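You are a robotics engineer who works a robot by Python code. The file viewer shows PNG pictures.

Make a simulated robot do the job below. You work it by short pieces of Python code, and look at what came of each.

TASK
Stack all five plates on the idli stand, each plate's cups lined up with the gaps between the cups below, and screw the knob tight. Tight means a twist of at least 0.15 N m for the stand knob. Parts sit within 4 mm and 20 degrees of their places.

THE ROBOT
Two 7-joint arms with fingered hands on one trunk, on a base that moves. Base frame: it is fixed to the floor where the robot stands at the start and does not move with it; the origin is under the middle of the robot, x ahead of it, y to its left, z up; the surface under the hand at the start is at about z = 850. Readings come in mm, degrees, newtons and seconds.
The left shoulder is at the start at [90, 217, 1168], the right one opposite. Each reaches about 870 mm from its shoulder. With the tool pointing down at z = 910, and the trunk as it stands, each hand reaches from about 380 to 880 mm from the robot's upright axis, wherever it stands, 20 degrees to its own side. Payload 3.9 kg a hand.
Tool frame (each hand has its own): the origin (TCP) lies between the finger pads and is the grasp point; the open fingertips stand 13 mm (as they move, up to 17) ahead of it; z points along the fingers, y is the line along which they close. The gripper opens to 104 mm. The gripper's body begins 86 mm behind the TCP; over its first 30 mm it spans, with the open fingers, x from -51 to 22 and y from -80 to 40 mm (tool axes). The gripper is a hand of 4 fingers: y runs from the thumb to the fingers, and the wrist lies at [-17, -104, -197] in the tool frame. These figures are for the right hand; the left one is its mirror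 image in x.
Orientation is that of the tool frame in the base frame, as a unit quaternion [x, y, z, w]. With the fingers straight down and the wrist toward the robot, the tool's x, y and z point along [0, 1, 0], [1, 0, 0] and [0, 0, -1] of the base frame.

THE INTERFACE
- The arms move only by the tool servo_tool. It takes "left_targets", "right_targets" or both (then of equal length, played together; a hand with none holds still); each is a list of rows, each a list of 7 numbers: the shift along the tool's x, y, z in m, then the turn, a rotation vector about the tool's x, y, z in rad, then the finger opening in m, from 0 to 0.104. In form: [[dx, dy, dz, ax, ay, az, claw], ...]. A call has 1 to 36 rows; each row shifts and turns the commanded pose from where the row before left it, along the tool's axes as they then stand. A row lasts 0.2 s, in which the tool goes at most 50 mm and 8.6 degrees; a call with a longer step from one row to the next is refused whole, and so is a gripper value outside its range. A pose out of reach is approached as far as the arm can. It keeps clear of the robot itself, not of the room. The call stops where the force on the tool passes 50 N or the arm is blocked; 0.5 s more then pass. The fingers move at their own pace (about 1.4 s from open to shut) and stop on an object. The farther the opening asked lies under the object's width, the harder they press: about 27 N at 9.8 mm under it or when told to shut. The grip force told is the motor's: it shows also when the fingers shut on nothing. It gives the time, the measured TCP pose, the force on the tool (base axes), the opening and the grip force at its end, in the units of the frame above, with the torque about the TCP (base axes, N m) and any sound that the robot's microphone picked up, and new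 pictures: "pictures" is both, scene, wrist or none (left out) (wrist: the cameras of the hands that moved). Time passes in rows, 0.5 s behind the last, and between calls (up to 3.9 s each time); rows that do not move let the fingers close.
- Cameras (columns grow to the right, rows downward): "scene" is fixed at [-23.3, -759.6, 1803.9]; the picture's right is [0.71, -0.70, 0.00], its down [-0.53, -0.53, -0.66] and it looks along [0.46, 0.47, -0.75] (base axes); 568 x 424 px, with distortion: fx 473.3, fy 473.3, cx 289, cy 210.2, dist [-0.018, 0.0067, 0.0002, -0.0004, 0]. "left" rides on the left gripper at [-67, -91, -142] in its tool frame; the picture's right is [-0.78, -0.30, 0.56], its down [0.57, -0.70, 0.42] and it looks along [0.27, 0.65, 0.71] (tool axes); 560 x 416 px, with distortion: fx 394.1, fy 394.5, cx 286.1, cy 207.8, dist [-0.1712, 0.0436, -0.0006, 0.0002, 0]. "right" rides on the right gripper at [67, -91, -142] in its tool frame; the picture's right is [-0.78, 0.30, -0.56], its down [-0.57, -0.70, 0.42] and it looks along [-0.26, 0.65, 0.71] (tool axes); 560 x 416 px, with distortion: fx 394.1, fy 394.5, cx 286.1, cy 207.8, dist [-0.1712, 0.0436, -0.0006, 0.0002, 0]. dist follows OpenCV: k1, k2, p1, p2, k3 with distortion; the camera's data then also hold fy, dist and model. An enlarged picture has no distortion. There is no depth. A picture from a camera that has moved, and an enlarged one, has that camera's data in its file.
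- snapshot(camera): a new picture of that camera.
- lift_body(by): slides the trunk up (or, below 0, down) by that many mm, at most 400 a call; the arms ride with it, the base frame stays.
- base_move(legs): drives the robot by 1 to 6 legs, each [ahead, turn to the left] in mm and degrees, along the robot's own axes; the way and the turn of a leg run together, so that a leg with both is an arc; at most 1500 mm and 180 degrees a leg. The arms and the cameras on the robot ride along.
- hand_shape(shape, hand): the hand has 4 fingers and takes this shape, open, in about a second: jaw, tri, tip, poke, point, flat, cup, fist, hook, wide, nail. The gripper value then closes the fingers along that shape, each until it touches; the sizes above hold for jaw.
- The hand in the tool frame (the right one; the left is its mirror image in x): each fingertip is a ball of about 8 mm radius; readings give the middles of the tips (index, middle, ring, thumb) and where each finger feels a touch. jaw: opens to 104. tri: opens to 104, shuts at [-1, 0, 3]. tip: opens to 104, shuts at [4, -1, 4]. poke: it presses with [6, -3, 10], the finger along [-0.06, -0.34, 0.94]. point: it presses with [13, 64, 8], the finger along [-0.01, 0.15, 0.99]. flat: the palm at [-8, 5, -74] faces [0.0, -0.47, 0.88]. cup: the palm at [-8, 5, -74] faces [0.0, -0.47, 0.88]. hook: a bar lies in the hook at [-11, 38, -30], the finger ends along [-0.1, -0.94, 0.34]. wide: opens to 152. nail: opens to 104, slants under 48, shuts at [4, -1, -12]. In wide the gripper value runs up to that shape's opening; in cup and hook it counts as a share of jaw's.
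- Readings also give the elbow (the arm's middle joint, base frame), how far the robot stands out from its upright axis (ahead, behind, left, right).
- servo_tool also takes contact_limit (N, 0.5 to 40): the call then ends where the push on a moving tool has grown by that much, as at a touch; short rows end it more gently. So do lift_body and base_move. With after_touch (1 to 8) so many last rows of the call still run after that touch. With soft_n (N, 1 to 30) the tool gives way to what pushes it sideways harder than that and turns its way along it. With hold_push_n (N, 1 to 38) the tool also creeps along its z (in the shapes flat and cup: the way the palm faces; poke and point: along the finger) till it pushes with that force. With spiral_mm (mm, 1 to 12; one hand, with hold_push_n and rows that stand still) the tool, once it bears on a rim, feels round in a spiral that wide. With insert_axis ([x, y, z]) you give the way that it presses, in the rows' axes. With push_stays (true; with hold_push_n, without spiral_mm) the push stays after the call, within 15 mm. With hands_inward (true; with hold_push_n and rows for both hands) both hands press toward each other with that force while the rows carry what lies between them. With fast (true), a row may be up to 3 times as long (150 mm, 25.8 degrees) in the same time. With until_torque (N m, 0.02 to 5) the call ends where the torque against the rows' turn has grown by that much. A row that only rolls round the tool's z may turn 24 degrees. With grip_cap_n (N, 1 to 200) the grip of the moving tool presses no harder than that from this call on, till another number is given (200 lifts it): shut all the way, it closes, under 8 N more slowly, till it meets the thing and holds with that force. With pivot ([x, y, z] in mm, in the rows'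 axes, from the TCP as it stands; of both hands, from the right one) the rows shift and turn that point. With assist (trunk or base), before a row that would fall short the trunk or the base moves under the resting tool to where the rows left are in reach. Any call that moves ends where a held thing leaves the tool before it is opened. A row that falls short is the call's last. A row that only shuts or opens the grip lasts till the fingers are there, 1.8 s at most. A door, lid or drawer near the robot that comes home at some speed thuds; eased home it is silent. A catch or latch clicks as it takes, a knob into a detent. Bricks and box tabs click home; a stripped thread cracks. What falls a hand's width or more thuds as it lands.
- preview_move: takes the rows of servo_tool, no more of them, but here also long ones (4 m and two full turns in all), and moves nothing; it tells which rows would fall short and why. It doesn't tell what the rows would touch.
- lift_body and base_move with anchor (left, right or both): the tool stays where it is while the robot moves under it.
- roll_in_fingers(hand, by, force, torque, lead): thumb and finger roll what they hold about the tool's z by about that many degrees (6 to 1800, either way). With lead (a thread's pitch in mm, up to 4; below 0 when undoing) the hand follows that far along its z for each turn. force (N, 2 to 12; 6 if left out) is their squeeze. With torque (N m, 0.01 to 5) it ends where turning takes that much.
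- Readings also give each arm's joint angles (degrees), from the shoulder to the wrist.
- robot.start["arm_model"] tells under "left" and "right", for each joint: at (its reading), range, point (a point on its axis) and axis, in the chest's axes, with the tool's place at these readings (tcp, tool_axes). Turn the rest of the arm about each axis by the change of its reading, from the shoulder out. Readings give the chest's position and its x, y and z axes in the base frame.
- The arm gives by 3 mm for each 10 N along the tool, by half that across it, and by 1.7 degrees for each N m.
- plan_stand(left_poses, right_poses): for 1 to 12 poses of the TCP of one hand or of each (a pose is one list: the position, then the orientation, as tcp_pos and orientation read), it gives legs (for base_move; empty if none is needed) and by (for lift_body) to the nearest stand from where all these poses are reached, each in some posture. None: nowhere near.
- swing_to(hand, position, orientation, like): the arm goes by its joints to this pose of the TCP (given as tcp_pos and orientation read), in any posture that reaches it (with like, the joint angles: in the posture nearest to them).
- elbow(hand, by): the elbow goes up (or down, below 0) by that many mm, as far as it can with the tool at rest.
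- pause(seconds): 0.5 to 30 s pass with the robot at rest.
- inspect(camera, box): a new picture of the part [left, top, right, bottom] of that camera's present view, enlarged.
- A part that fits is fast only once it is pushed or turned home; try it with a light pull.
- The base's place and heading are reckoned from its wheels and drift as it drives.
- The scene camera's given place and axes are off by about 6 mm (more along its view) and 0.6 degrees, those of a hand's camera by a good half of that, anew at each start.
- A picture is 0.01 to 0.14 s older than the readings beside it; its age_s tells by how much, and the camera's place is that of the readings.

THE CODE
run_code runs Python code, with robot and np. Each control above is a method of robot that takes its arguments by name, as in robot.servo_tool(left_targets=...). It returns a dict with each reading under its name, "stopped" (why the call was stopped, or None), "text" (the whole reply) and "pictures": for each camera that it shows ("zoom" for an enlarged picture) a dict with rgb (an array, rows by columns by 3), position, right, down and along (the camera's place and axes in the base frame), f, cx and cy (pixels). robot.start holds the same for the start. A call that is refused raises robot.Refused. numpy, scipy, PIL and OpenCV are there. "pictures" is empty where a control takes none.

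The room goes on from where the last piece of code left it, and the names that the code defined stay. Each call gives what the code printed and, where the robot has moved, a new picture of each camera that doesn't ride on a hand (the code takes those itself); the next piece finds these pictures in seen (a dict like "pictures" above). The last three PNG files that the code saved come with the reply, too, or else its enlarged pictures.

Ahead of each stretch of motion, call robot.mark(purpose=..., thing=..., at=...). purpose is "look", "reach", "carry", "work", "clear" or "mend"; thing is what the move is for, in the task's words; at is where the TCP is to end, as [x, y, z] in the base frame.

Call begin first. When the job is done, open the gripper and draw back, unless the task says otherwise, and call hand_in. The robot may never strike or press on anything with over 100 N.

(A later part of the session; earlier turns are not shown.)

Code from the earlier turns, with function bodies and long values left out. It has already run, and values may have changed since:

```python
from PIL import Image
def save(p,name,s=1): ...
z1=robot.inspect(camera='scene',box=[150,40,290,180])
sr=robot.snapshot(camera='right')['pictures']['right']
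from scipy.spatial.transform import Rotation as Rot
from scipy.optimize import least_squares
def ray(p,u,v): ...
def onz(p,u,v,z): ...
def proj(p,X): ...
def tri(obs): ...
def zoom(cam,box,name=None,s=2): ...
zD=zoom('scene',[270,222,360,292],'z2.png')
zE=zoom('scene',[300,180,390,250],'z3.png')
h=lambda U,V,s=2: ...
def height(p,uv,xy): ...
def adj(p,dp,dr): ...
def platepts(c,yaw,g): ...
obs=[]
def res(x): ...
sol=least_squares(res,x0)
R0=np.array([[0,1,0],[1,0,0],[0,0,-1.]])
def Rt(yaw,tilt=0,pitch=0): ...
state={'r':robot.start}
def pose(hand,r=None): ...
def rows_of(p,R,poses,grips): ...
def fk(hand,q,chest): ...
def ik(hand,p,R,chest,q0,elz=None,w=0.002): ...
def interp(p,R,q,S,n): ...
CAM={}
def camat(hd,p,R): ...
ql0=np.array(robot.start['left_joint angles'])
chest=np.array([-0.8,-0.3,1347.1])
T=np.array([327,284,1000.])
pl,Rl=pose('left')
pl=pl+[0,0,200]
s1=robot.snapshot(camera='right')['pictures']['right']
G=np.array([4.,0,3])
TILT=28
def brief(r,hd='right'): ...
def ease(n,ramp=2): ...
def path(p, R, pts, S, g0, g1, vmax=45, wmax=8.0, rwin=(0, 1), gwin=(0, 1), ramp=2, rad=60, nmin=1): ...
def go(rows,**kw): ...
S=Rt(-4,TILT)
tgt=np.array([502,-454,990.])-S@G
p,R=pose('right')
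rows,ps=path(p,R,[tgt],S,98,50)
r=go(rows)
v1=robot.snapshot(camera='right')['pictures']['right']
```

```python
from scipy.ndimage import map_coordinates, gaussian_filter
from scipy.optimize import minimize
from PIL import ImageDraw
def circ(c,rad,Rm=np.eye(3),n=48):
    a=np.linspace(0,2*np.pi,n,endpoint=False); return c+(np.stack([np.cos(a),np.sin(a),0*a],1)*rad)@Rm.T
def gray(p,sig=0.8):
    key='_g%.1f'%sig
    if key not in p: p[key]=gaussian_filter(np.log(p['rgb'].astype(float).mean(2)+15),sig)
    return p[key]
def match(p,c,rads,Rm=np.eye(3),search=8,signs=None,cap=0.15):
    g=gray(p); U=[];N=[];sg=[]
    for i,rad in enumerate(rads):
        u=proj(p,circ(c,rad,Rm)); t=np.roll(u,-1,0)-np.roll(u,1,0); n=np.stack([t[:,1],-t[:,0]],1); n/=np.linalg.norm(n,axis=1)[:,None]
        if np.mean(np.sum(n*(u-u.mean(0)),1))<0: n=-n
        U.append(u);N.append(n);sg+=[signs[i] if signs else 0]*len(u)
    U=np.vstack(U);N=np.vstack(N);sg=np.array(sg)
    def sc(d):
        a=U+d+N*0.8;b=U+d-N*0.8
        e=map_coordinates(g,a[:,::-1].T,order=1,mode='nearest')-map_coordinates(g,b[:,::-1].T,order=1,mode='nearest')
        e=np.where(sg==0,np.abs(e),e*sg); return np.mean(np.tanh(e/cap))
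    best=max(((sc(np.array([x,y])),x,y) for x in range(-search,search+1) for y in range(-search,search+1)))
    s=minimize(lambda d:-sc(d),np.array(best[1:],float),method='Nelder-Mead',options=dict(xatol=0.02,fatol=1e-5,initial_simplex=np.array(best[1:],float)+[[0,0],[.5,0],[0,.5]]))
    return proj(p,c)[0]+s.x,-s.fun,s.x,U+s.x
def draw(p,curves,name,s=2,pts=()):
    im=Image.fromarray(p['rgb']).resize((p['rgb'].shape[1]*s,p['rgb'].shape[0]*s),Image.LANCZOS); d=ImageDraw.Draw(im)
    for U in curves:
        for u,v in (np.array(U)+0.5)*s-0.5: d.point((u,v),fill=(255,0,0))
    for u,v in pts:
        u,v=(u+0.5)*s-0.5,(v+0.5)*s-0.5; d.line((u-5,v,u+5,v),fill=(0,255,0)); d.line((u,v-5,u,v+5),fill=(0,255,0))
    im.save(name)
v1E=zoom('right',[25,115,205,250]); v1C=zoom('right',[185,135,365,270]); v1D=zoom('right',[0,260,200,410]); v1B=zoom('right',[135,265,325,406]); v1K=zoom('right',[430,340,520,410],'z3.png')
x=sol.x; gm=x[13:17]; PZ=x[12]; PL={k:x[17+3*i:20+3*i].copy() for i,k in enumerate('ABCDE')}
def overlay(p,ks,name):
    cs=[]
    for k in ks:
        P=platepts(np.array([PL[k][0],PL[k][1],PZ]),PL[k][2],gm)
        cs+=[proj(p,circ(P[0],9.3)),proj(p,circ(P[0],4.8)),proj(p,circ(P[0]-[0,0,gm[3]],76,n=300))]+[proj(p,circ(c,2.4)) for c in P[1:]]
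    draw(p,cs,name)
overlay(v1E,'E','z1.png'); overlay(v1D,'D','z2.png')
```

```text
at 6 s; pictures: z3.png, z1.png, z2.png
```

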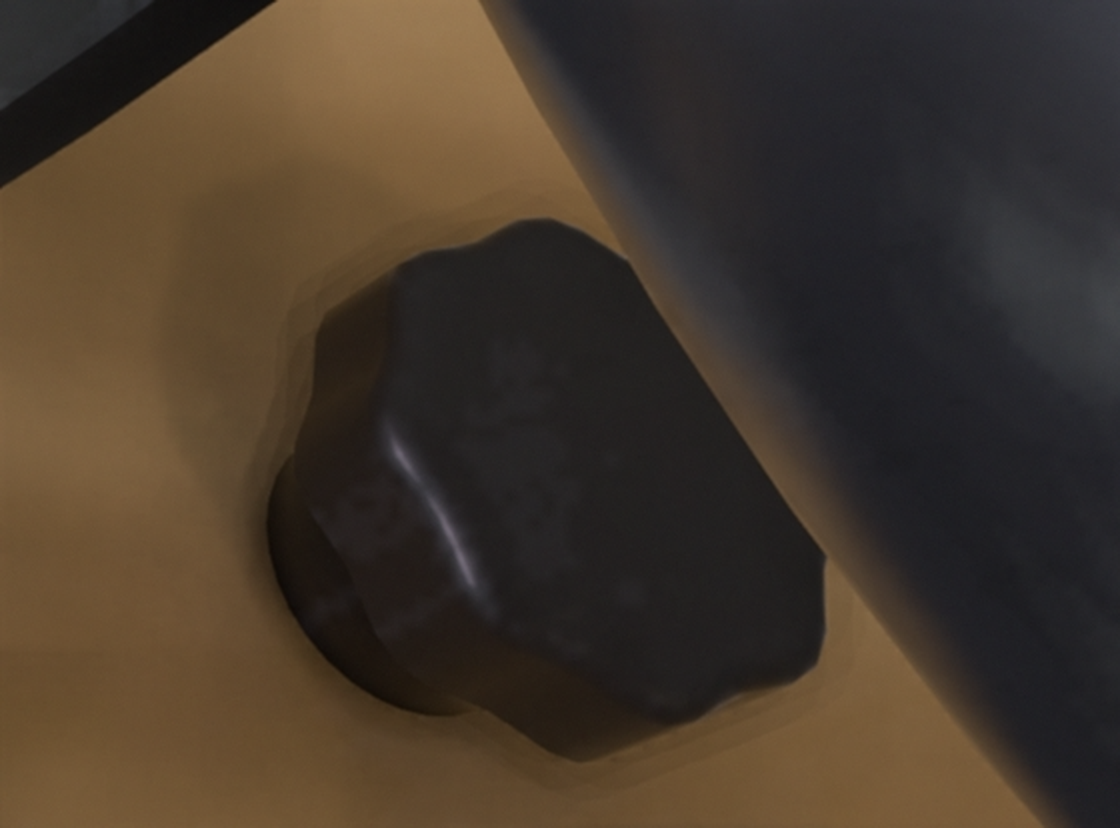

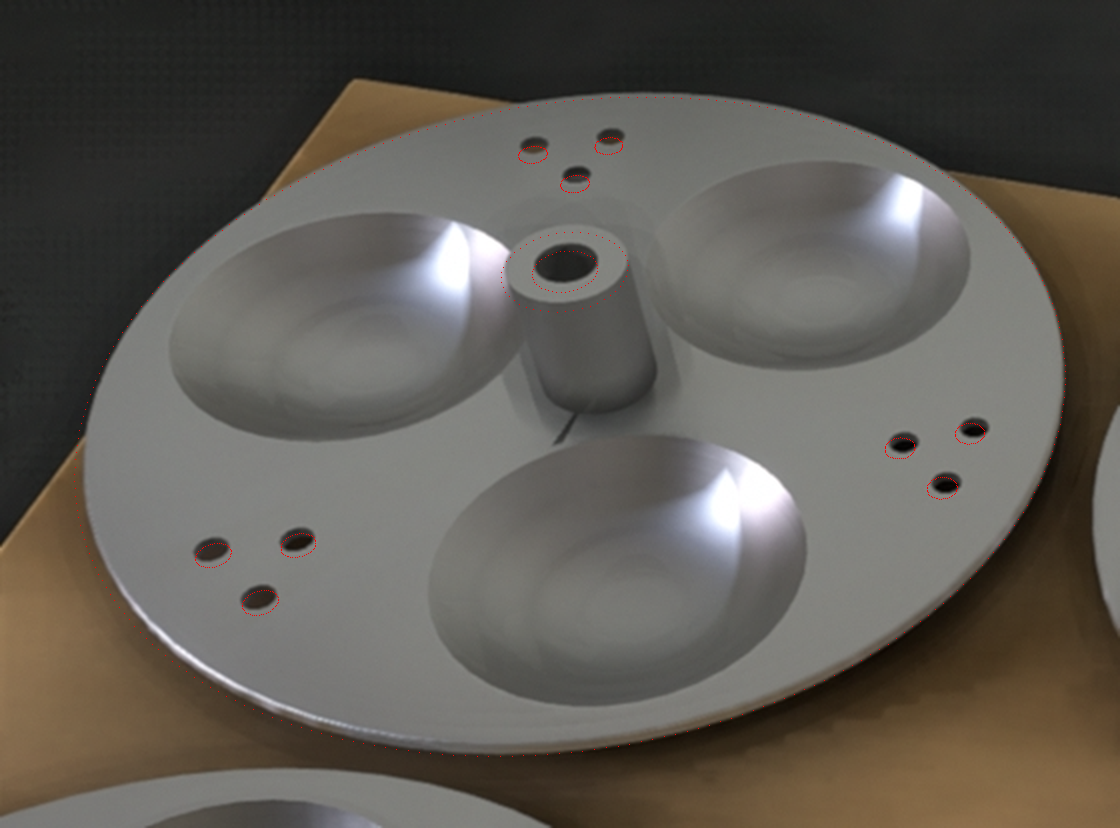

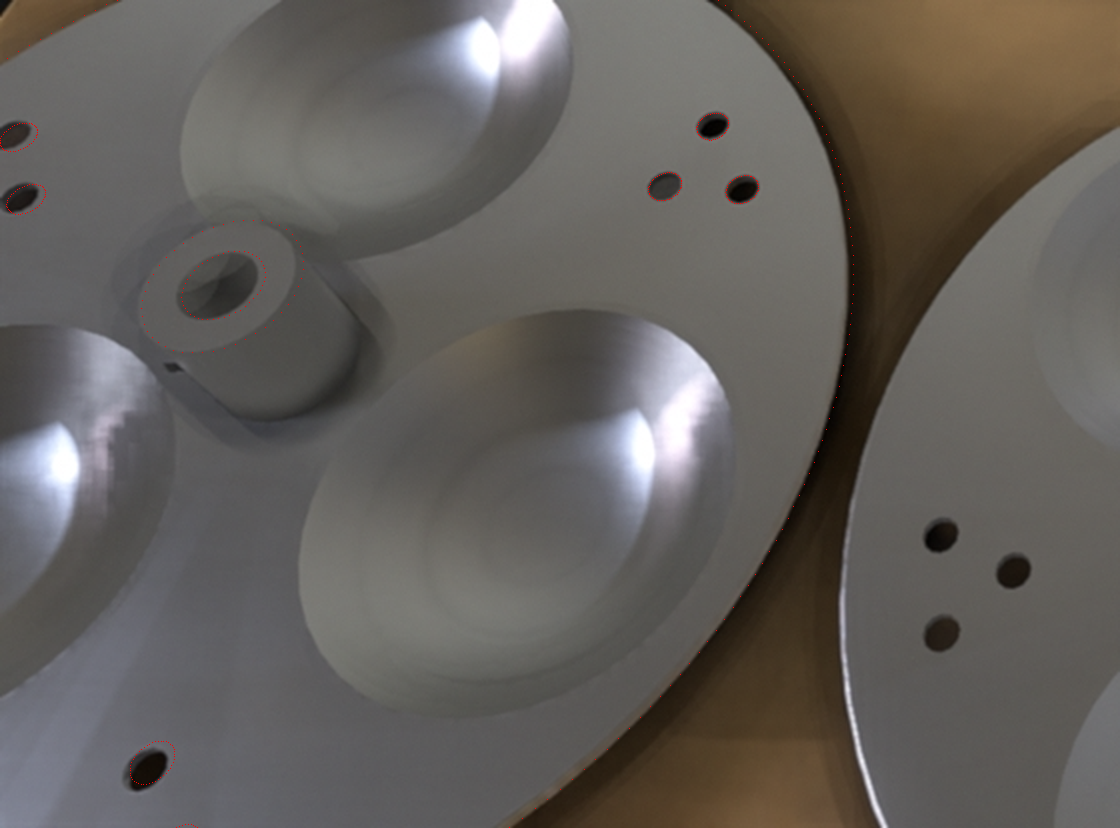

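```python
def adjc(p,d):   # offset in the camera's own axes
    M=np.array([p['right'],p['down'],p['along']]).T; M2=M@Rot.from_rotvec(np.radians(d[3:6])).as_matrix()
    q=dict(p); q['position']=np.array(p['position'])+M@d[:3]; q['right'],q['down'],q['along']=M2.T; return q
CAL={'scene':np.zeros(6),'right':np.zeros(6),'left':np.zeros(6)}; VN={}
def cal(p,cam,view=None):
    q=adjc(p,CAL[cam]+VN.get(view,0)); return q
OBS=[]  # (view,cam,pic,obj,idx,uv,sigma)
def detect(p,cam,view,k,idx=range(10),search=7,thr=0.5,c=None,yaw=None,Rm=np.eye(3),store=True,name=None):
    q=cal(p,cam,view); P=platepts(np.zeros(3),PL[k][2] if yaw is None else yaw,gm)@Rm.T+(np.array([PL[k][0],PL[k][1],PZ]) if c is None else c); out=[];cs=[]
    H,W=p['rgb'].shape[:2]
    for j in idx:
        u=proj(q,P[j])[0]
        if not(8<u[0]<W-8 and 8<u[1]<H-8): continue
        uv,s,d,U=match(q,P[j],[2.3],Rm,search,[1],cap=0.12) if j else match(q,P[0],[9.1,4.6],Rm,search,[0,0],cap=0.04)
        if s>thr: out.append((view,cam,p,k,j,uv,0.5)); cs.append(U)
        print(k,j,'s%.2f'%s,d.round(1),end='; ')
    print()
    if name: draw(p,cs,name)
    if store: OBS.extend(out)
    return out
for k,j,cam,p,uv in obs: OBS.append(('s' if cam=='scene' else 'v0',cam,p,k,j,np.array(uv),0.5))
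detect(v1E,'right','v1','E',name='z1.png'); detect(v1D,'right','v1','D',name='z2.png'); detect(v1C,'right','v1','C',name='z3.png'); detect(v1B,'right','v1','B',idx=range(1,10));
```

```text
E 0 s0.99 [ 0.2 -4.6]; E 1 s1.00 [ 0.6 -5. ]; E 2 s0.99 [ 0.3 -5.1]; E 3 s1.00 [ 0.6 -5. ]; E 4 s1.00 [-0.8 -3.1]; E 5 s1.00 [-1.2 -3. ]; E 6 s1.00 [-1.2 -3.2]; E 7 s1.00 [ 1.8 -2.8]; E 8 s1.00 [ 2.  -2.9]; E 9 s1.00 [ 1.9 -2.6]; 
D 0 s0.92 [-3.4  0.3]; D 1 s0.98 [-2.8 -1.2]; D 3 s0.82 [-3.9 -1. ]; D 4 s0.99 [-2.6  3. ]; D 7 s0.99 [-0.6 -0.4]; D 8 s1.00 [-0.3 -0.4]; D 9 s1.00 [-0.3 -0.1]; 
C 0 s0.88 [ 4.4 -3. ]; C 1 s1.00 [ 3.3 -2.9]; C 2 s1.00 [ 3.1 -2.9]; C 3 s1.00 [ 3.  -3.2]; C 4 s1.00 [ 5.1 -0.6]; C 5 s1.00 [ 5.3 -0.3]; C 6 s1.00 [ 5.  -0.3]; C 7 s0.31 [-5.   0.4]; C 8 s0.32 [1.1 5.6]; C 9 s0.43 [4.4 4.1]; 
B 1 s0.99 [4.1 1.1]; B 2 s1.00 [3.9 0.7]; B 3 s1.00 [4.1 0.9]; B 4 s1.00 [1.5 4.7]; B 5 s1.00 [1.1 5.2]; B 6 s1.00 [1.  4.5];
at 6 s; pictures: z1.png, z2.png, z3.png
```

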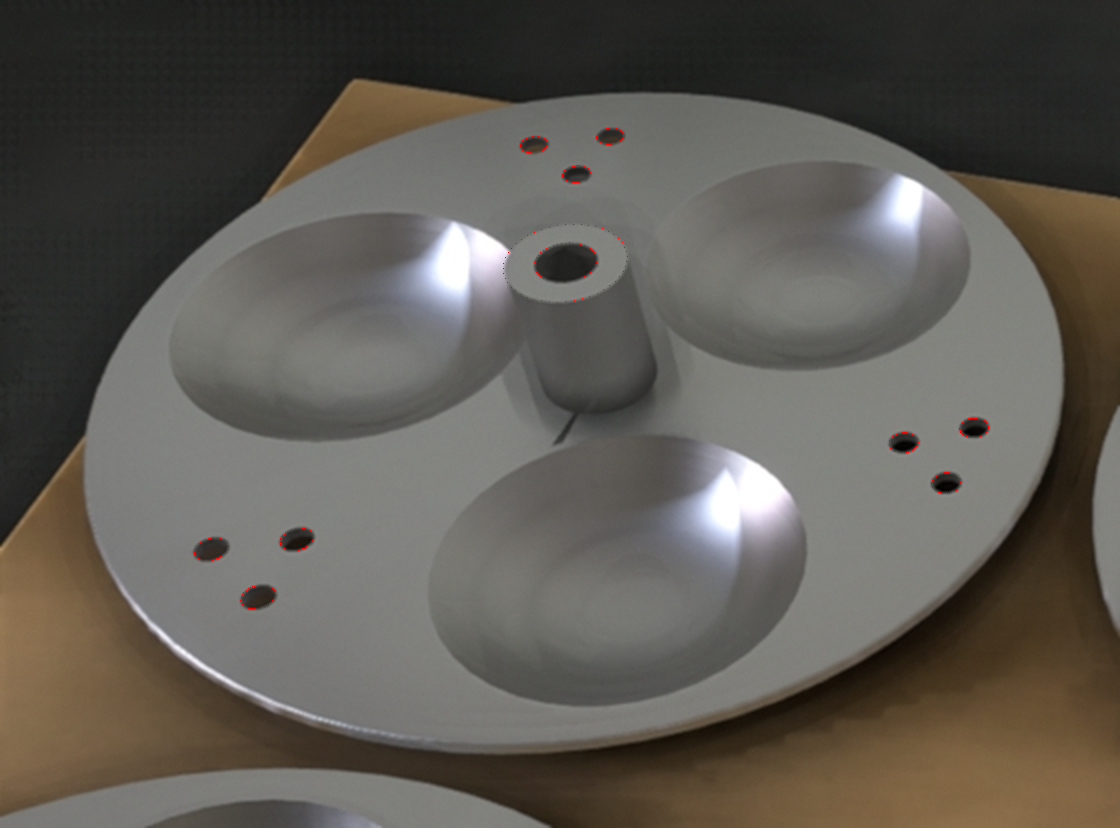

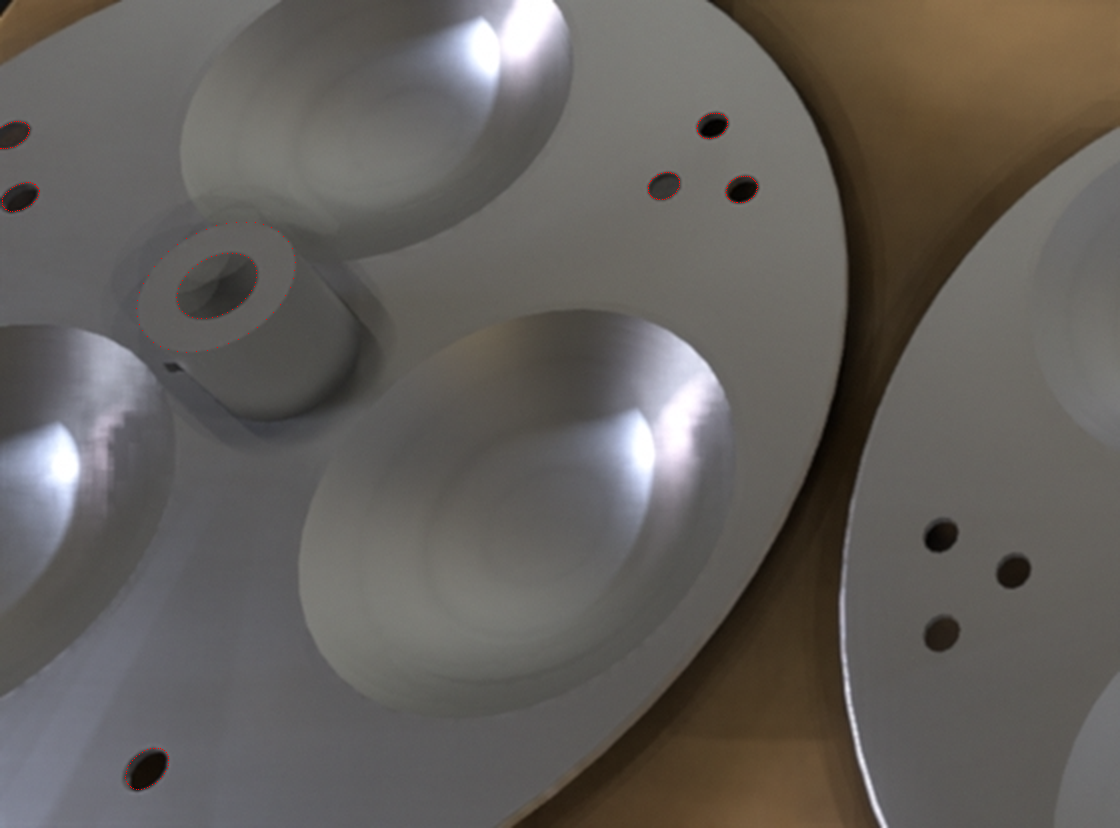

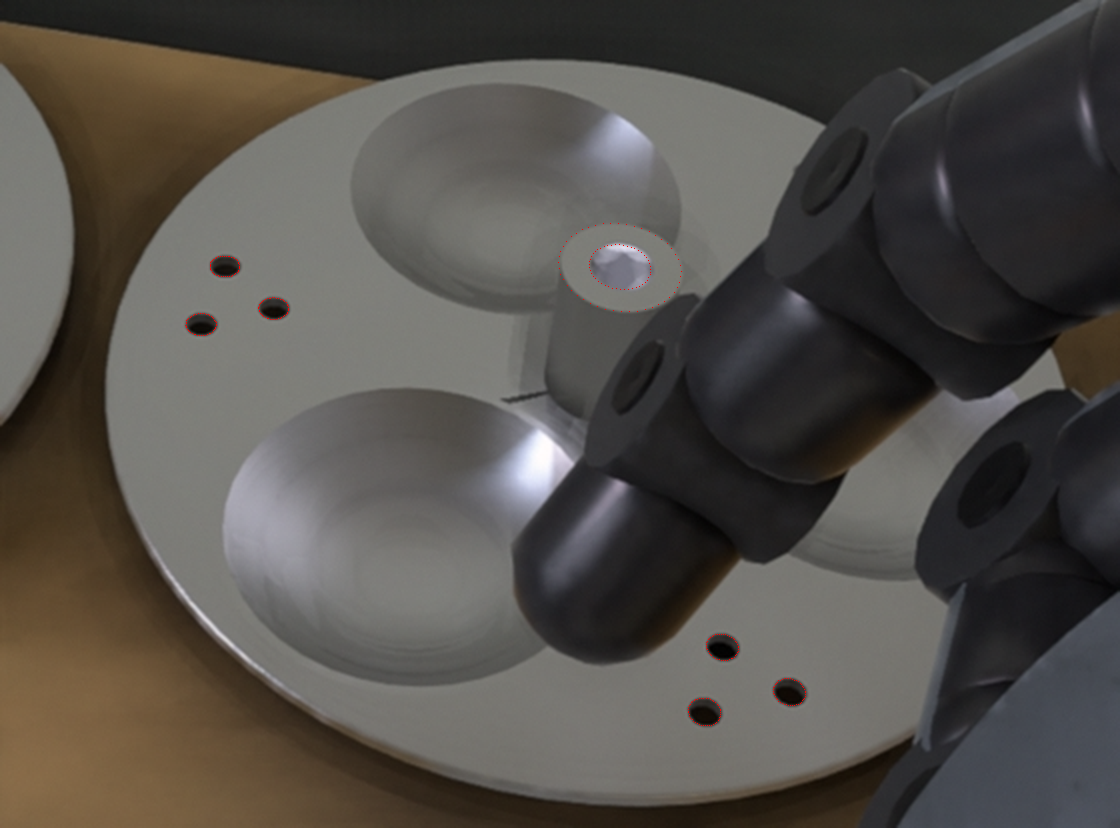

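```python
PTS={}   # free 3D points
def bundle(verbose=True):
    global gm,PZ
    views=sorted({o[0] for o in OBS if o[1]!='scene'}); pk=sorted({o[3] for o in OBS if o[3] in PL}); fp=sorted({o[3] for o in OBS if o[3] in PTS})
    def unpack(x):
        i=17; pl={k:x[i+3*n:i+3*n+3] for n,k in enumerate(pk)}; i+=3*len(pk)
        vn={v:x[i+6*n:i+6*n+6] for n,v in enumerate(views)}; i+=6*len(views)
        return pl,vn,{k:x[i+3*n:i+3*n+3] for n,k in enumerate(fp)}
    groups={}
    for o in OBS: groups.setdefault((o[0],o[1],id(o[2]),o[3]),[]).append(o)
    def res(x):
        pl,vn,pts=unpack(x); r=[]
        for (v,cam,_,k),os in groups.items():
            q=adjc(os[0][2],x[0:6] if cam=='scene' else x[6:12]+vn[v])
            P=platepts(np.array([pl[k][0],pl[k][1],x[12]]),pl[k][2],x[13:17])[[o[4] for o in os]] if k in pl else np.array([pts[k]+(o[4] if o[4] is not None else 0) for o in os])
            r.append(((proj(q,P)-np.array([o[5] for o in os]))/np.array([[o[6]] for o in os])).ravel())
        return np.concatenate(r+[x[0:3]/4,x[3:6]/0.4,x[6:9]/2,x[9:12]/0.22]+[np.r_[vn[v][:3]/0.6,vn[v][3:]/0.08] for v in views])
    x0=np.concatenate([CAL['scene'],CAL['right'],[PZ],gm]+[PL[k] for k in pk]+[VN.get(v,np.zeros(6)) for v in views]+[PTS[k] for k in fp])
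    s=least_squares(res,x0,loss='soft_l1',f_scale=2); x=s.x; sd=np.sqrt(np.diag(np.linalg.inv(s.jac.T@s.jac)))
    pl,vn,pts=unpack(x); spl,_,spts=unpack(sd)
    CAL['scene'],CAL['right'],PZ,gm=x[0:6],x[6:12],x[12],x[13:17]; PL.update(pl); VN.update(vn); PTS.update(pts)
    if verbose:
        print('rms',np.sqrt(np.mean(s.fun**2)),'max',np.abs(s.fun).max());print('scene',x[:6],'right',x[6:12],sd[6:12],'PZ',PZ,sd[12],'geom',gm)
        for k in pk: print(k,pl[k],spl[k])
        for v in views: print(v,vn[v])
        for k in fp: print(k,pts[k],spts[k])
    return s
bundle()
v1F=zoom('right',[245,195,335,262])
p,R=pose('right'); tip=p+R@np.array(state['r']['right_fingertips'][0])
r2=robot.pause(seconds=0.5) if False else None
def sphere(p,c,rad):
    d=c-p['position']; d/=np.linalg.norm(d); a=np.cross(d,[0,0,1]); a/=np.linalg.norm(a); return proj(p,circ(c,rad,np.array([a,np.cross(d,a),d]).T,200))
q=cal(v1F,'right'); draw(v1F,[sphere(q,tip,8),sphere(q,tip+R@[-0.1,-1.5,0],8)],'z1.png')
```

```text
rms 0.471864560601217 max 1.4485011362260138
scene [-4.01 -1.04  1.7  -0.07 -0.25  0.1 ] right [ 0.29  2.19  2.17 -0.3   0.05 -0.03] [1.52 1.77 1.89 0.09 0.1  0.12] PZ 875.4402647579741 2.0168860054206776 geom [51.63 61.24  6.43 24.85]
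A [ 670.57 -591.7    48.34] [2.72 1.96 0.17]
B [ 499.69 -455.81   -4.64] [2.37 1.56 0.16]
C [ 656.27 -434.24   93.33] [2.7  1.68 0.16]
D [ 477.19 -301.48   78.32] [2.39 1.46 0.16]
E [ 630.45 -279.08   33.29] [2.7  1.6  0.16]
v0 [ 0.3   0.73 -0.37 -0.03  0.01 -0.02]
v1 [-0.28 -0.49  0.59  0.   -0.01  0.02]
at 6 s; pictures: z1.png
```

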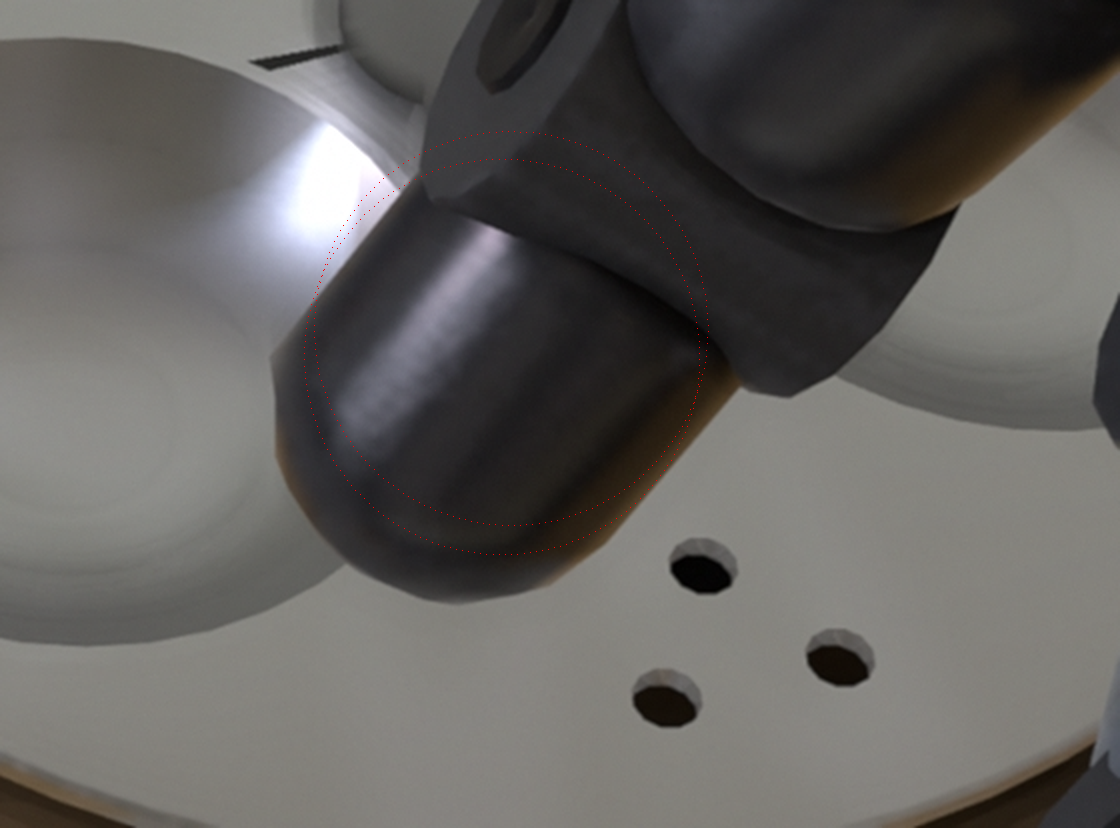

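```python
G=np.array([4.,-1.2,3.6]); AX=np.array([0.24,0.97,0]); AX/=np.linalg.norm(AX)
def Rg(yaw,tilt=TILT): return Rot.from_euler('z',yaw,degrees=True).as_matrix()@R0@Rot.from_rotvec(AX*np.radians(tilt)).as_matrix()
S=Rg(-4); print('up in tool',S.T@[0,0,1])
hubB=np.array([PL['B'][0],PL['B'][1],PZ+15.5]); tgt=hubB-S@G
p,R=pose('right'); rows,ps=path(p,R,[tgt],S,50,36,vmax=30,rwin=(0,0.6),ramp=3); print(len(rows))
r=go(rows); print('want',tgt, 'rot err',np.degrees(Rot.from_matrix(pose('right')[1]@S.T).as_rotvec()))
v2=robot.snapshot(camera='right')['pictures']['right']; save(v2,'r.png',2)
v2B=zoom('right',[90,170,410,410]); v2B2=zoom('right',[215,215,365,326],'z2.png')
overlay(cal(v2B,'right'),'B','z1.png')
```

```text
up in tool [ 0.46 -0.11 -0.88]
6
t 8.0 stop None tcp [ 499.6 -460.   893.2] G [ 498.47 -454.74  891.98] F [0.3, 0.3, 0.6] M [0.02, 0.03, 0.01] w 34.2 gf 0.0 elbow [105.2, -383.8, 1106.4] q [1.8, 31.7, 18.2, 81.6, 61.7, -70.3, -11.0] chest z 1345.8
   tips [[8.5, 25.8, 4.3], [-11.2, -3.0, -46.1], [-29.7, -6.6, -53.3], [0.4, -26.8, 2.7]] {"right joints allow a turn about the tool's z of": [140.0, -50.0]}
want [ 500.81 -461.07  892.16] rot err [0.01 0.04 0.  ]
at 8 s; pictures: scene, r.png, z2.png, z1.png
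```

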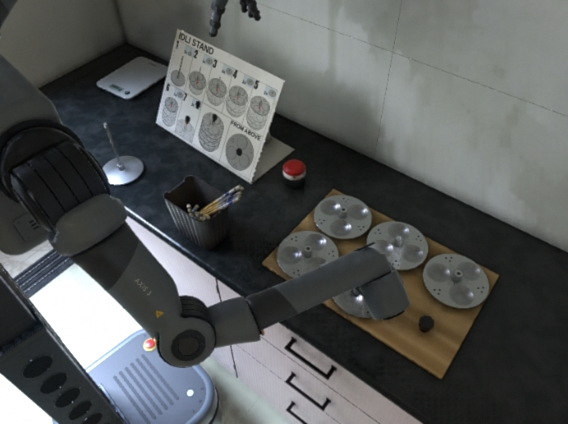

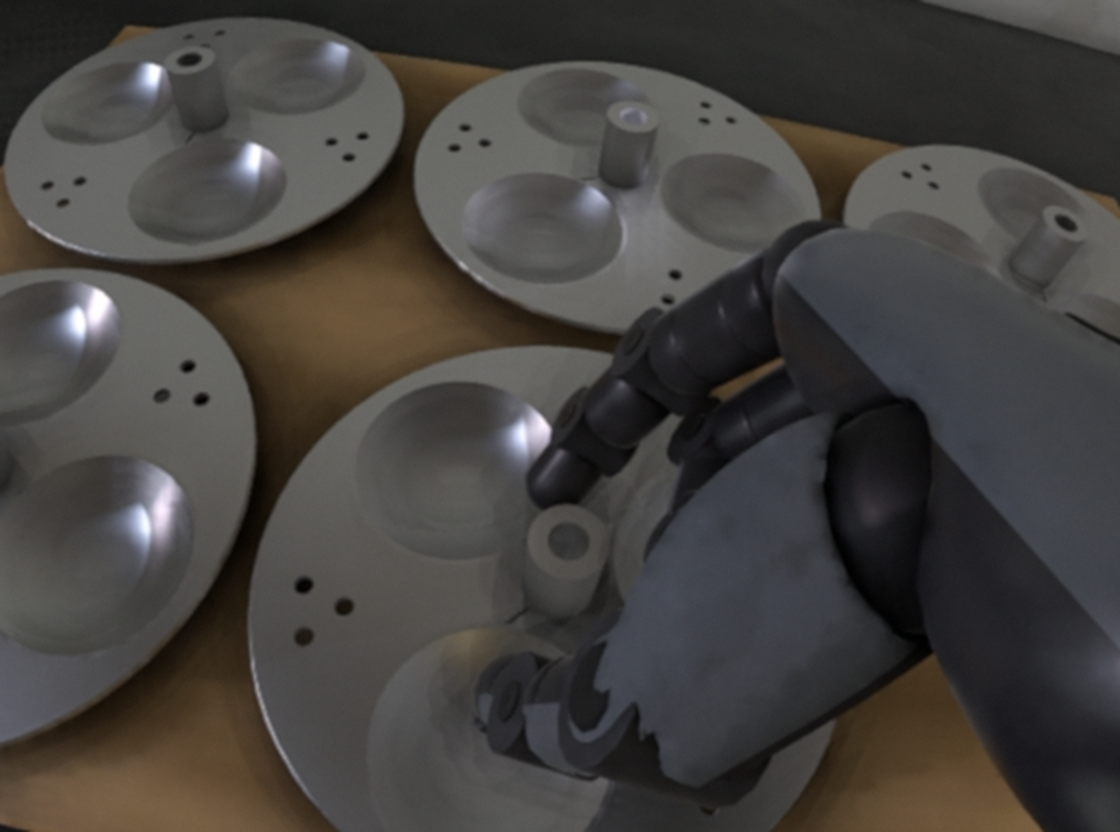

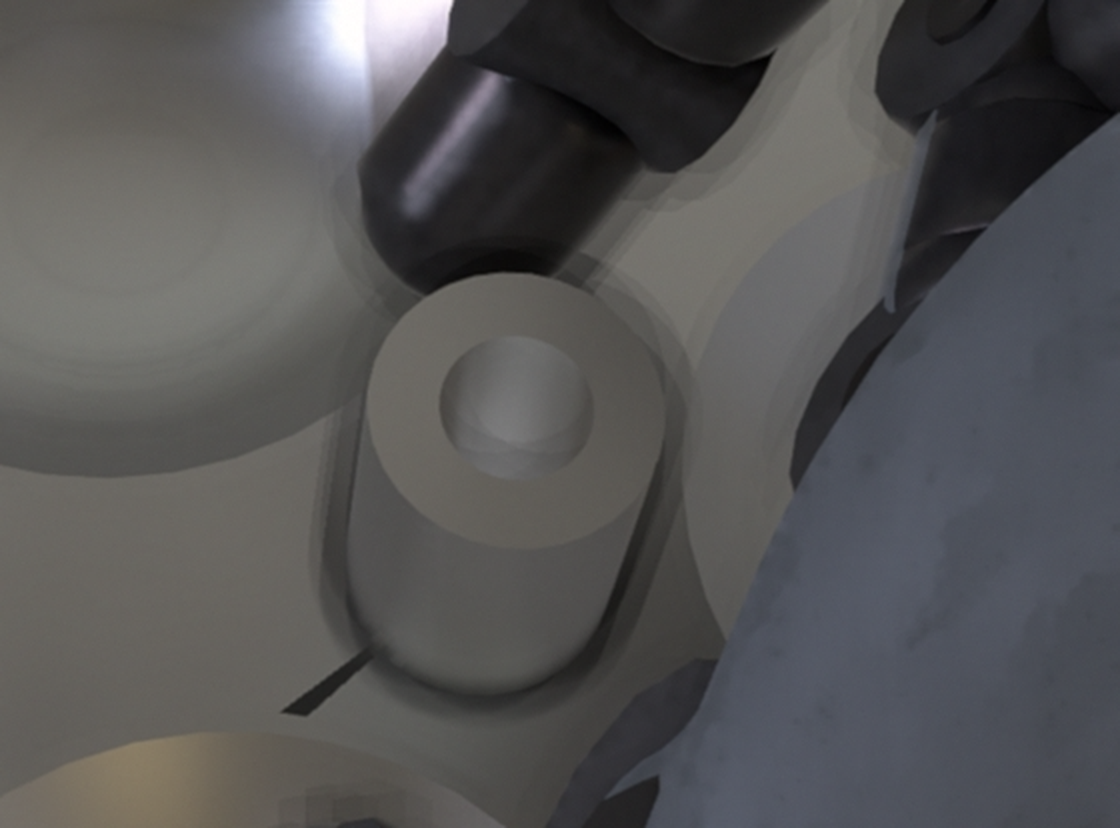

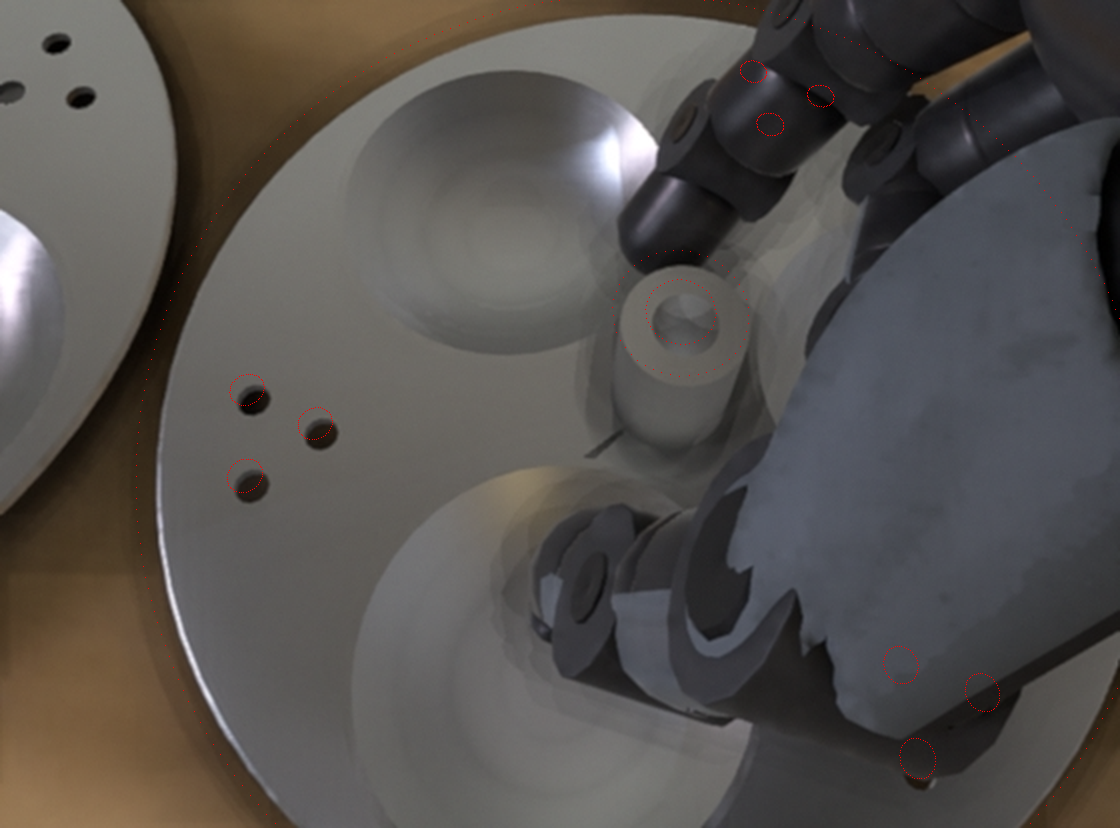

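```python
def toolpose(pic,hd='right'):
    M=np.array([pic['right'],pic['down'],pic['along']]).T; U,_,Vt=np.linalg.svd(M@CAM[hd]['R'].T); R=U@Vt; return pic['position']-R@CAM[hd]['t'],R
print(toolpose(v2)[0],pose('right')[0],toolpose(v1)[0])
v2E=zoom('right',[0,0,210,150]); v2C=zoom('right',[200,20,420,180]); v2A=zoom('right',[410,60,560,170]); v2D=zoom('right',[0,130,160,260])
detect(v2E,'right','v2','E',search=9,thr=0.85); detect(v2C,'right','v2','C',search=9,thr=0.85); detect(v2A,'right','v2','A',idx=range(4),search=9,thr=0.85); detect(v2D,'right','v2','D',idx=[7,8,9],search=9,thr=0.85); detect(v2B,'right','v2','B',idx=[0,4,5,6],search=9,thr=0.7,name='z1.png')
bundle()
def intool(X,pic,view):
    # a world point in the tool frame, seen through the calibrated camera of that view
    a=cal(pic,'right',view); b=cal(pic,'right'); Ma=np.array([a['right'],a['down'],a['along']]); Mb=np.array([b['right'],b['down'],b['along']])
    Y=b['position']+Mb.T@(Ma@(X-a['position'])); p,R=toolpose(pic); return R.T@(Y-p)
hubB=np.array([PL['B'][0],PL['B'][1],PZ+15.5]); print('hub in tool',intool(hubB,v2,'v2'),'G',G)
```

```text
[ 495.97 -458.83  891.84] [ 499.6 -460.   893.2] [ 500.42 -460.33  992.28]
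E 0 s0.99 [ 5.2 10.3]; E 1 s0.62 [5.  7.6]; E 2 s0.96 [4.3 8.4]; E 3 s0.99 [4.2 8.4]; E 4 s1.00 [5.9 8.5]; E 5 s1.00 [6.2 8.3]; E 6 s1.00 [6.2 8.4]; E 7 s1.00 [3.6 8.9]; E 8 s1.00 [3.3 8.9]; E 9 s1.00 [3.4 8.9]; 
C 0 s0.87 [ 1.3 10.6]; C 1 s1.00 [2.5 9.6]; C 2 s1.00 [3.  9.6]; C 3 s1.00 [2.8 9.6]; C 4 s1.00 [0.9 9.6]; C 5 s0.34 [5.  9.8]; C 6 s0.98 [1.2 9. ]; C 7 s1.00 [0.6 9.6]; C 8 s1.00 [ 0.4 10. ]; C 9 s1.00 [ 0.3 10. ]; 
A 0 s0.42 [-6.4 -1.1]; A 1 s1.00 [-2.  12.4]; A 2 s1.00 [-1.7 12.7]; A 3 s1.00 [-1.7 12.7]; 
D 7 s1.00 [ 7.1 10.2]; D 8 s0.99 [ 6.6 10.2]; D 9 s0.99 [ 6.8 10.2]; 
B 0 s0.86 [1.9 5.9]; B 4 s1.00 [3.1 5.9]; B 5 s0.99 [3.5 5.8]; B 6 s1.00 [3.4 6.1]; 
rms 0.48947286548295027 max 2.2327337944676224
scene [-4.18 -0.45 -1.06 -0.07 -0.28  0.07] right [-0.35  2.3   2.07 -0.24  0.06 -0.08] [1.5  1.78 1.77 0.07 0.09 0.12] PZ 873.3033479715481 1.615838721291732 geom [51.85 61.49  6.46 24.95]
A [ 671.64 -592.02   48.38] [2.6  1.88 0.16]
B [ 499.94 -455.69   -4.57] [2.32 1.51 0.16]
C [ 657.17 -433.92   93.37] [2.58 1.62 0.15]
D [ 477.27 -300.73   78.38] [2.36 1.38 0.15]
E [ 631.13 -278.15   33.33] [2.61 1.49 0.15]
v0 [ 0.25  0.9  -0.41 -0.07 -0.01  0.  ]
v1 [ 0.04  0.12  1.34 -0.05 -0.02  0.03]
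v2 [-0.32 -0.79 -0.35  0.1   0.04 -0.05]
hub in tool [0.92 3.63 4.39] G [ 4.  -1.2  3.6]
at 8 s; pictures: z1.png
```

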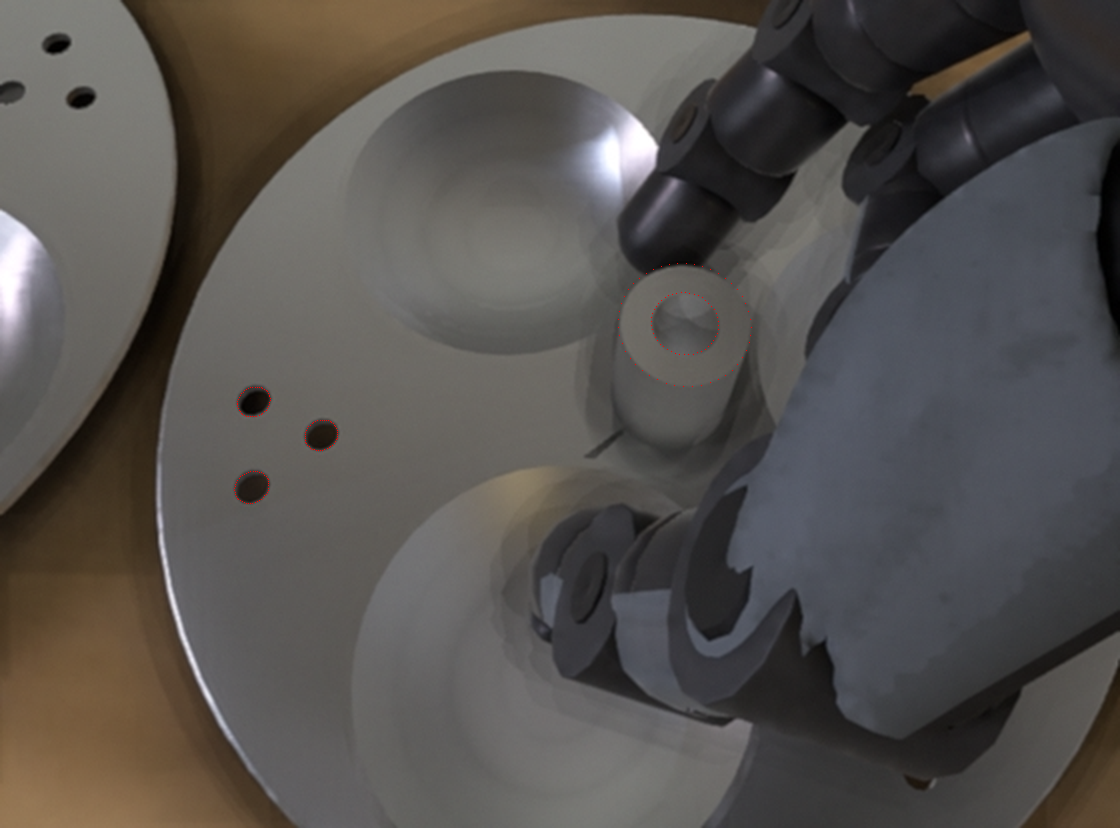

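```python
CAM['right']['t']=np.array([67.,-91,-142])
def camtool(pic):
    # the calibrated camera of this picture, in the tool frame
    q=dict(pic); M=CAM['right']['R']; q['position']=CAM['right']['t']; q['right'],q['down'],q['along']=M.T; return adjc(q,CAL['right'])
tips=np.array(state['r']['right_fingertips'])
v2T=zoom('right',[205,205,465,400])
q=camtool(v2T); hb=intool(hubB,v2,'v2'); print('hub in tool',hb); up=S.T@[0,0,1]
draw(v2T,[sphere(q,tips[0],8),sphere(q,tips[3],8),sphere(q,tips[1],8)],'z1.png',pts=proj(q,[tips[0],tips[3],(tips[0]+tips[3])/2,hb]))
q=camtool(v2B2); draw(v2B2,[sphere(q,tips[0],8)],'z2.png',pts=proj(q,[tips[0],G,hb]))
print([toolpose(x)[0] for x in (sr,s1,v1,v2,v2T)])
```

```text
hub in tool [0.12 1.23 3.89]
[array([ 427.2, -430.8, 1161.2]), array([ 426.07, -431.79, 1160.05]), array([ 502.88, -459.56,  992.21]), array([ 498.39, -458.  ,  891.49]), array([ 498.39, -458.  ,  891.49])]
at 8 s; pictures: z1.png, z2.png
```

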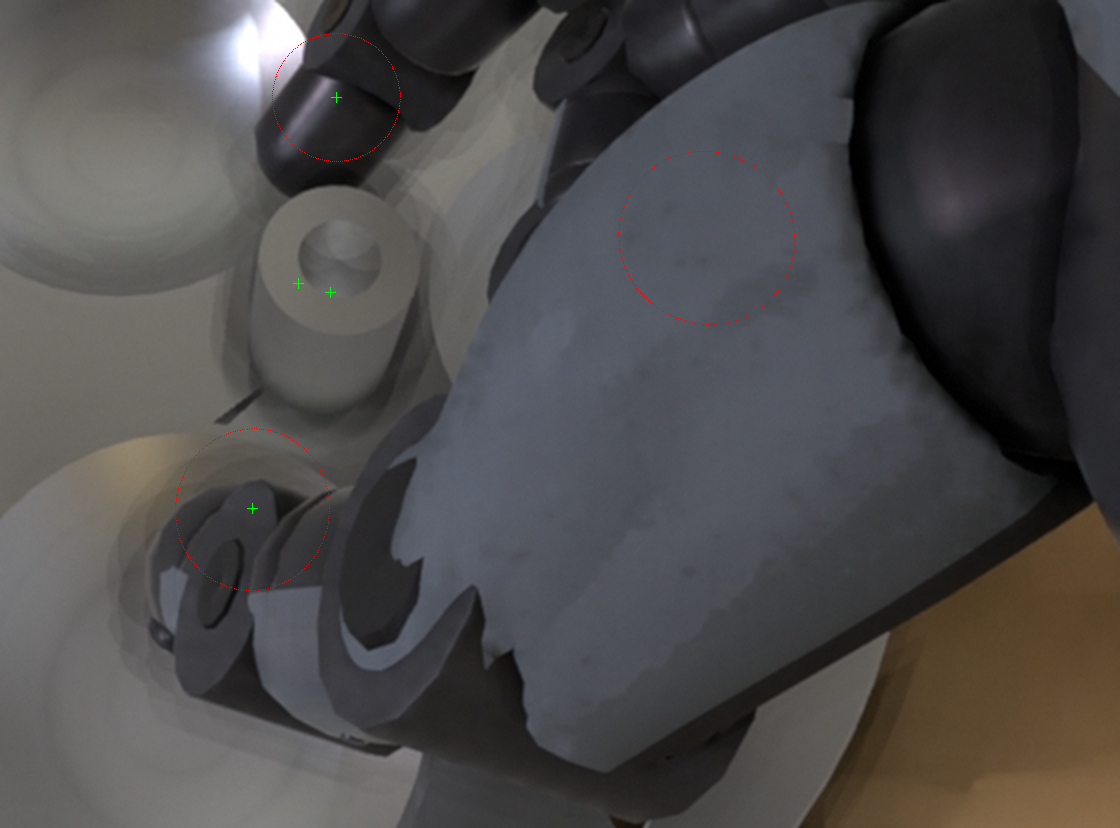

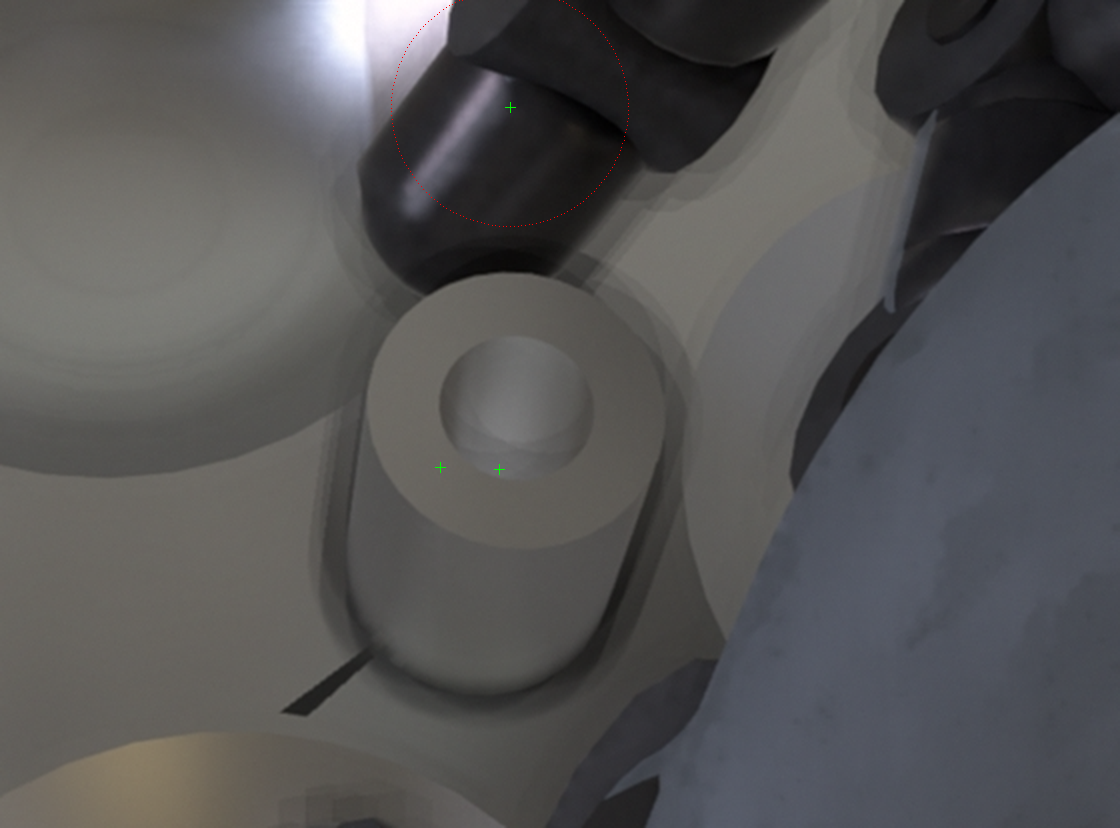

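```python
c0=np.array([426.6,-432.0,1161.3])
VT={'v0':c0+[-0.4,0.2,0.1],'v1':c0+[75.16,-27.13,-169.93],'v2':c0+[75.16-1.99,-27.13-0.37,-169.93-98.94]}
def fixpic(p,tcp):
    R=toolpose(p)[1]; p['position']=np.array(tcp)+R@CAM['right']['t']; return p
for o in OBS:
    if o[1]=='right': fixpic(o[2],VT[o[0]])
for p_ in (v2,v2T,v2B2): fixpic(p_,VT['v2'])
for p_ in (v1,v1K,v1F): fixpic(p_,VT['v1'])
st=robot.start; tr=np.array(st['right_fingertips']); 
FIX=[('scene',zD,VT['v0']+R0@tr[3],h(602,215),5),('scene',zE,VT['v0']+R0@tr[1],h(840,322),4),('scene',zE,VT['v0']+R0@tr[2],h(962,393),4),
     ('scene',z1['pictures']['zoom'],np.array([603.5,61.6,1085.4])+R0@np.array(st['left_fingertips'][3]),(294,203),2.5),
     ('tool',v2B2,np.array([8.6,25.6,4.0]),h(478,201),5),('tool',v1F,np.array([9.7,31.0,3.8]),h(470,405),9),('tool',v2T,np.array([0.1,-26.8,3.1]),h(228,570),8)]
def bundle(verbose=True):
    global gm,PZ
    views=sorted({o[0] for o in OBS if o[1]!='scene'}); pk=sorted({o[3] for o in OBS if o[3] in PL}); fp=sorted({o[3] for o in OBS if o[3] in PTS})
    def unpack(x):
        i=17; pl={k:x[i+3*n:i+3*n+3] for n,k in enumerate(pk)}; i+=3*len(pk)
        vn={v:x[i+6*n:i+6*n+6] for n,v in enumerate(views)}; i+=6*len(views)
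        return pl,vn,{k:x[i+3*n:i+3*n+3] for n,k in enumerate(fp)}
    groups={}
    for o in OBS: groups.setdefault((o[0],o[1],id(o[2]),o[3]),[]).append(o)
    def fixres(x):
        r=[]
        for kind,p,X,uv,sg in FIX:
            q=dict(p)
            if kind=='tool': q['position']=CAM['right']['t']; q['right'],q['down'],q['along']=CAM['right']['R'].T
            r.append((proj(adjc(q,x[0:6] if kind=='scene' else x[6:12]),X)[0]-uv)/sg)
        return r
    def res(x):
        pl,vn,pts=unpack(x); r=[]
        for (v,cam,_,k),os in groups.items():
            q=adjc(os[0][2],x[0:6] if cam=='scene' else x[6:12]+vn[v])
            P=platepts(np.array([pl[k][0],pl[k][1],x[12]]),pl[k][2],x[13:17])[[o[4] for o in os]] if k in pl else np.array([pts[k]+(o[4] if o[4] is not None else 0) for o in os])
            r.append(((proj(q,P)-np.array([o[5] for o in os]))/np.array([[o[6]] for o in os])).ravel())
        return np.concatenate(r+fixres(x)+[x[0:3]/4,x[3:6]/0.4,x[6:9]/2.5,x[9:12]/0.25]+[np.r_[vn[v][:3]/0.7,vn[v][3:]/0.1] for v in views])
    x0=np.concatenate([CAL['scene'],CAL['right'],[PZ],gm]+[PL[k] for k in pk]+[VN.get(v,np.zeros(6)) for v in views]+[PTS[k] for k in fp])
    s=least_squares(res,x0,loss='soft_l1',f_scale=2); x=s.x; sd=np.sqrt(np.diag(np.linalg.inv(s.jac.T@s.jac)))
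    pl,vn,pts=unpack(x); spl,_,spts=unpack(sd)
    CAL['scene'],CAL['right'],PZ,gm=x[0:6],x[6:12],x[12],x[13:17]; PL.update(pl); VN.update(vn); PTS.update(pts)
    if verbose:
        print('rms',np.sqrt(np.mean(s.fun**2)),'max',np.abs(s.fun).max());print('scene',x[:6],'right',x[6:12],sd[6:12],'PZ',PZ,sd[12],'geom',gm); print('fix',np.array(fixres(x)).ravel())
        for k in pk: print(k,pl[k],spl[k])
        for v in views: print(v,vn[v])
        for k in fp: print(k,pts[k],spts[k])
    return s
bundle()
hubB=np.array([PL['B'][0],PL['B'][1],PZ+15.5]); hb=intool(hubB,v2,'v2'); print('hub in tool',hb,'shift in base',S@(hb-G))
q=camtool(v2T); draw(v2T,[sphere(q,tips[0],8),sphere(q,tips[3],8)],'z1.png',pts=proj(q,[tips[0],tips[3],(tips[0]+tips[3])/2,hb]))
```

```text
rms 0.5364835139303 max 2.827897391429026
scene [ 1.43 -3.17  0.18 -0.07 -0.3   0.02] right [ 1.46 -2.25  7.07 -0.2   0.04 -0.12] [0.51 0.56 1.45 0.08 0.09 0.12] PZ 871.9257668503042 1.590624039261099 geom [51.98 61.64  6.48 25.01]
fix [ 1.14 -1.39  0.06  0.37  0.27 -0.45 -0.41  0.88  0.54 -1.82 -0.81  1.63  0.28  0.18]
A [ 679.39 -592.97   48.43] [1.42 0.92 0.15]
B [ 507.11 -456.48   -4.52] [1.07 0.61 0.14]
C [ 664.73 -434.5    93.43] [1.32 0.76 0.14]
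D [ 484.23 -301.17   78.44] [1.05 0.7  0.14]
E [ 638.47 -278.36   33.39] [1.3  0.83 0.14]
v0 [ 0.22  0.35 -0.13 -0.05 -0.01  0.01]
v1 [ 1.26 -0.73  1.42 -0.05 -0.01  0.03]
v2 [-1.41  0.23 -0.62  0.07  0.03 -0.06]
hub in tool [-0.07  8.49  4.91] shift in base [ 9.15 -3.41 -4.1 ]
at 8 s; pictures: z1.png
```

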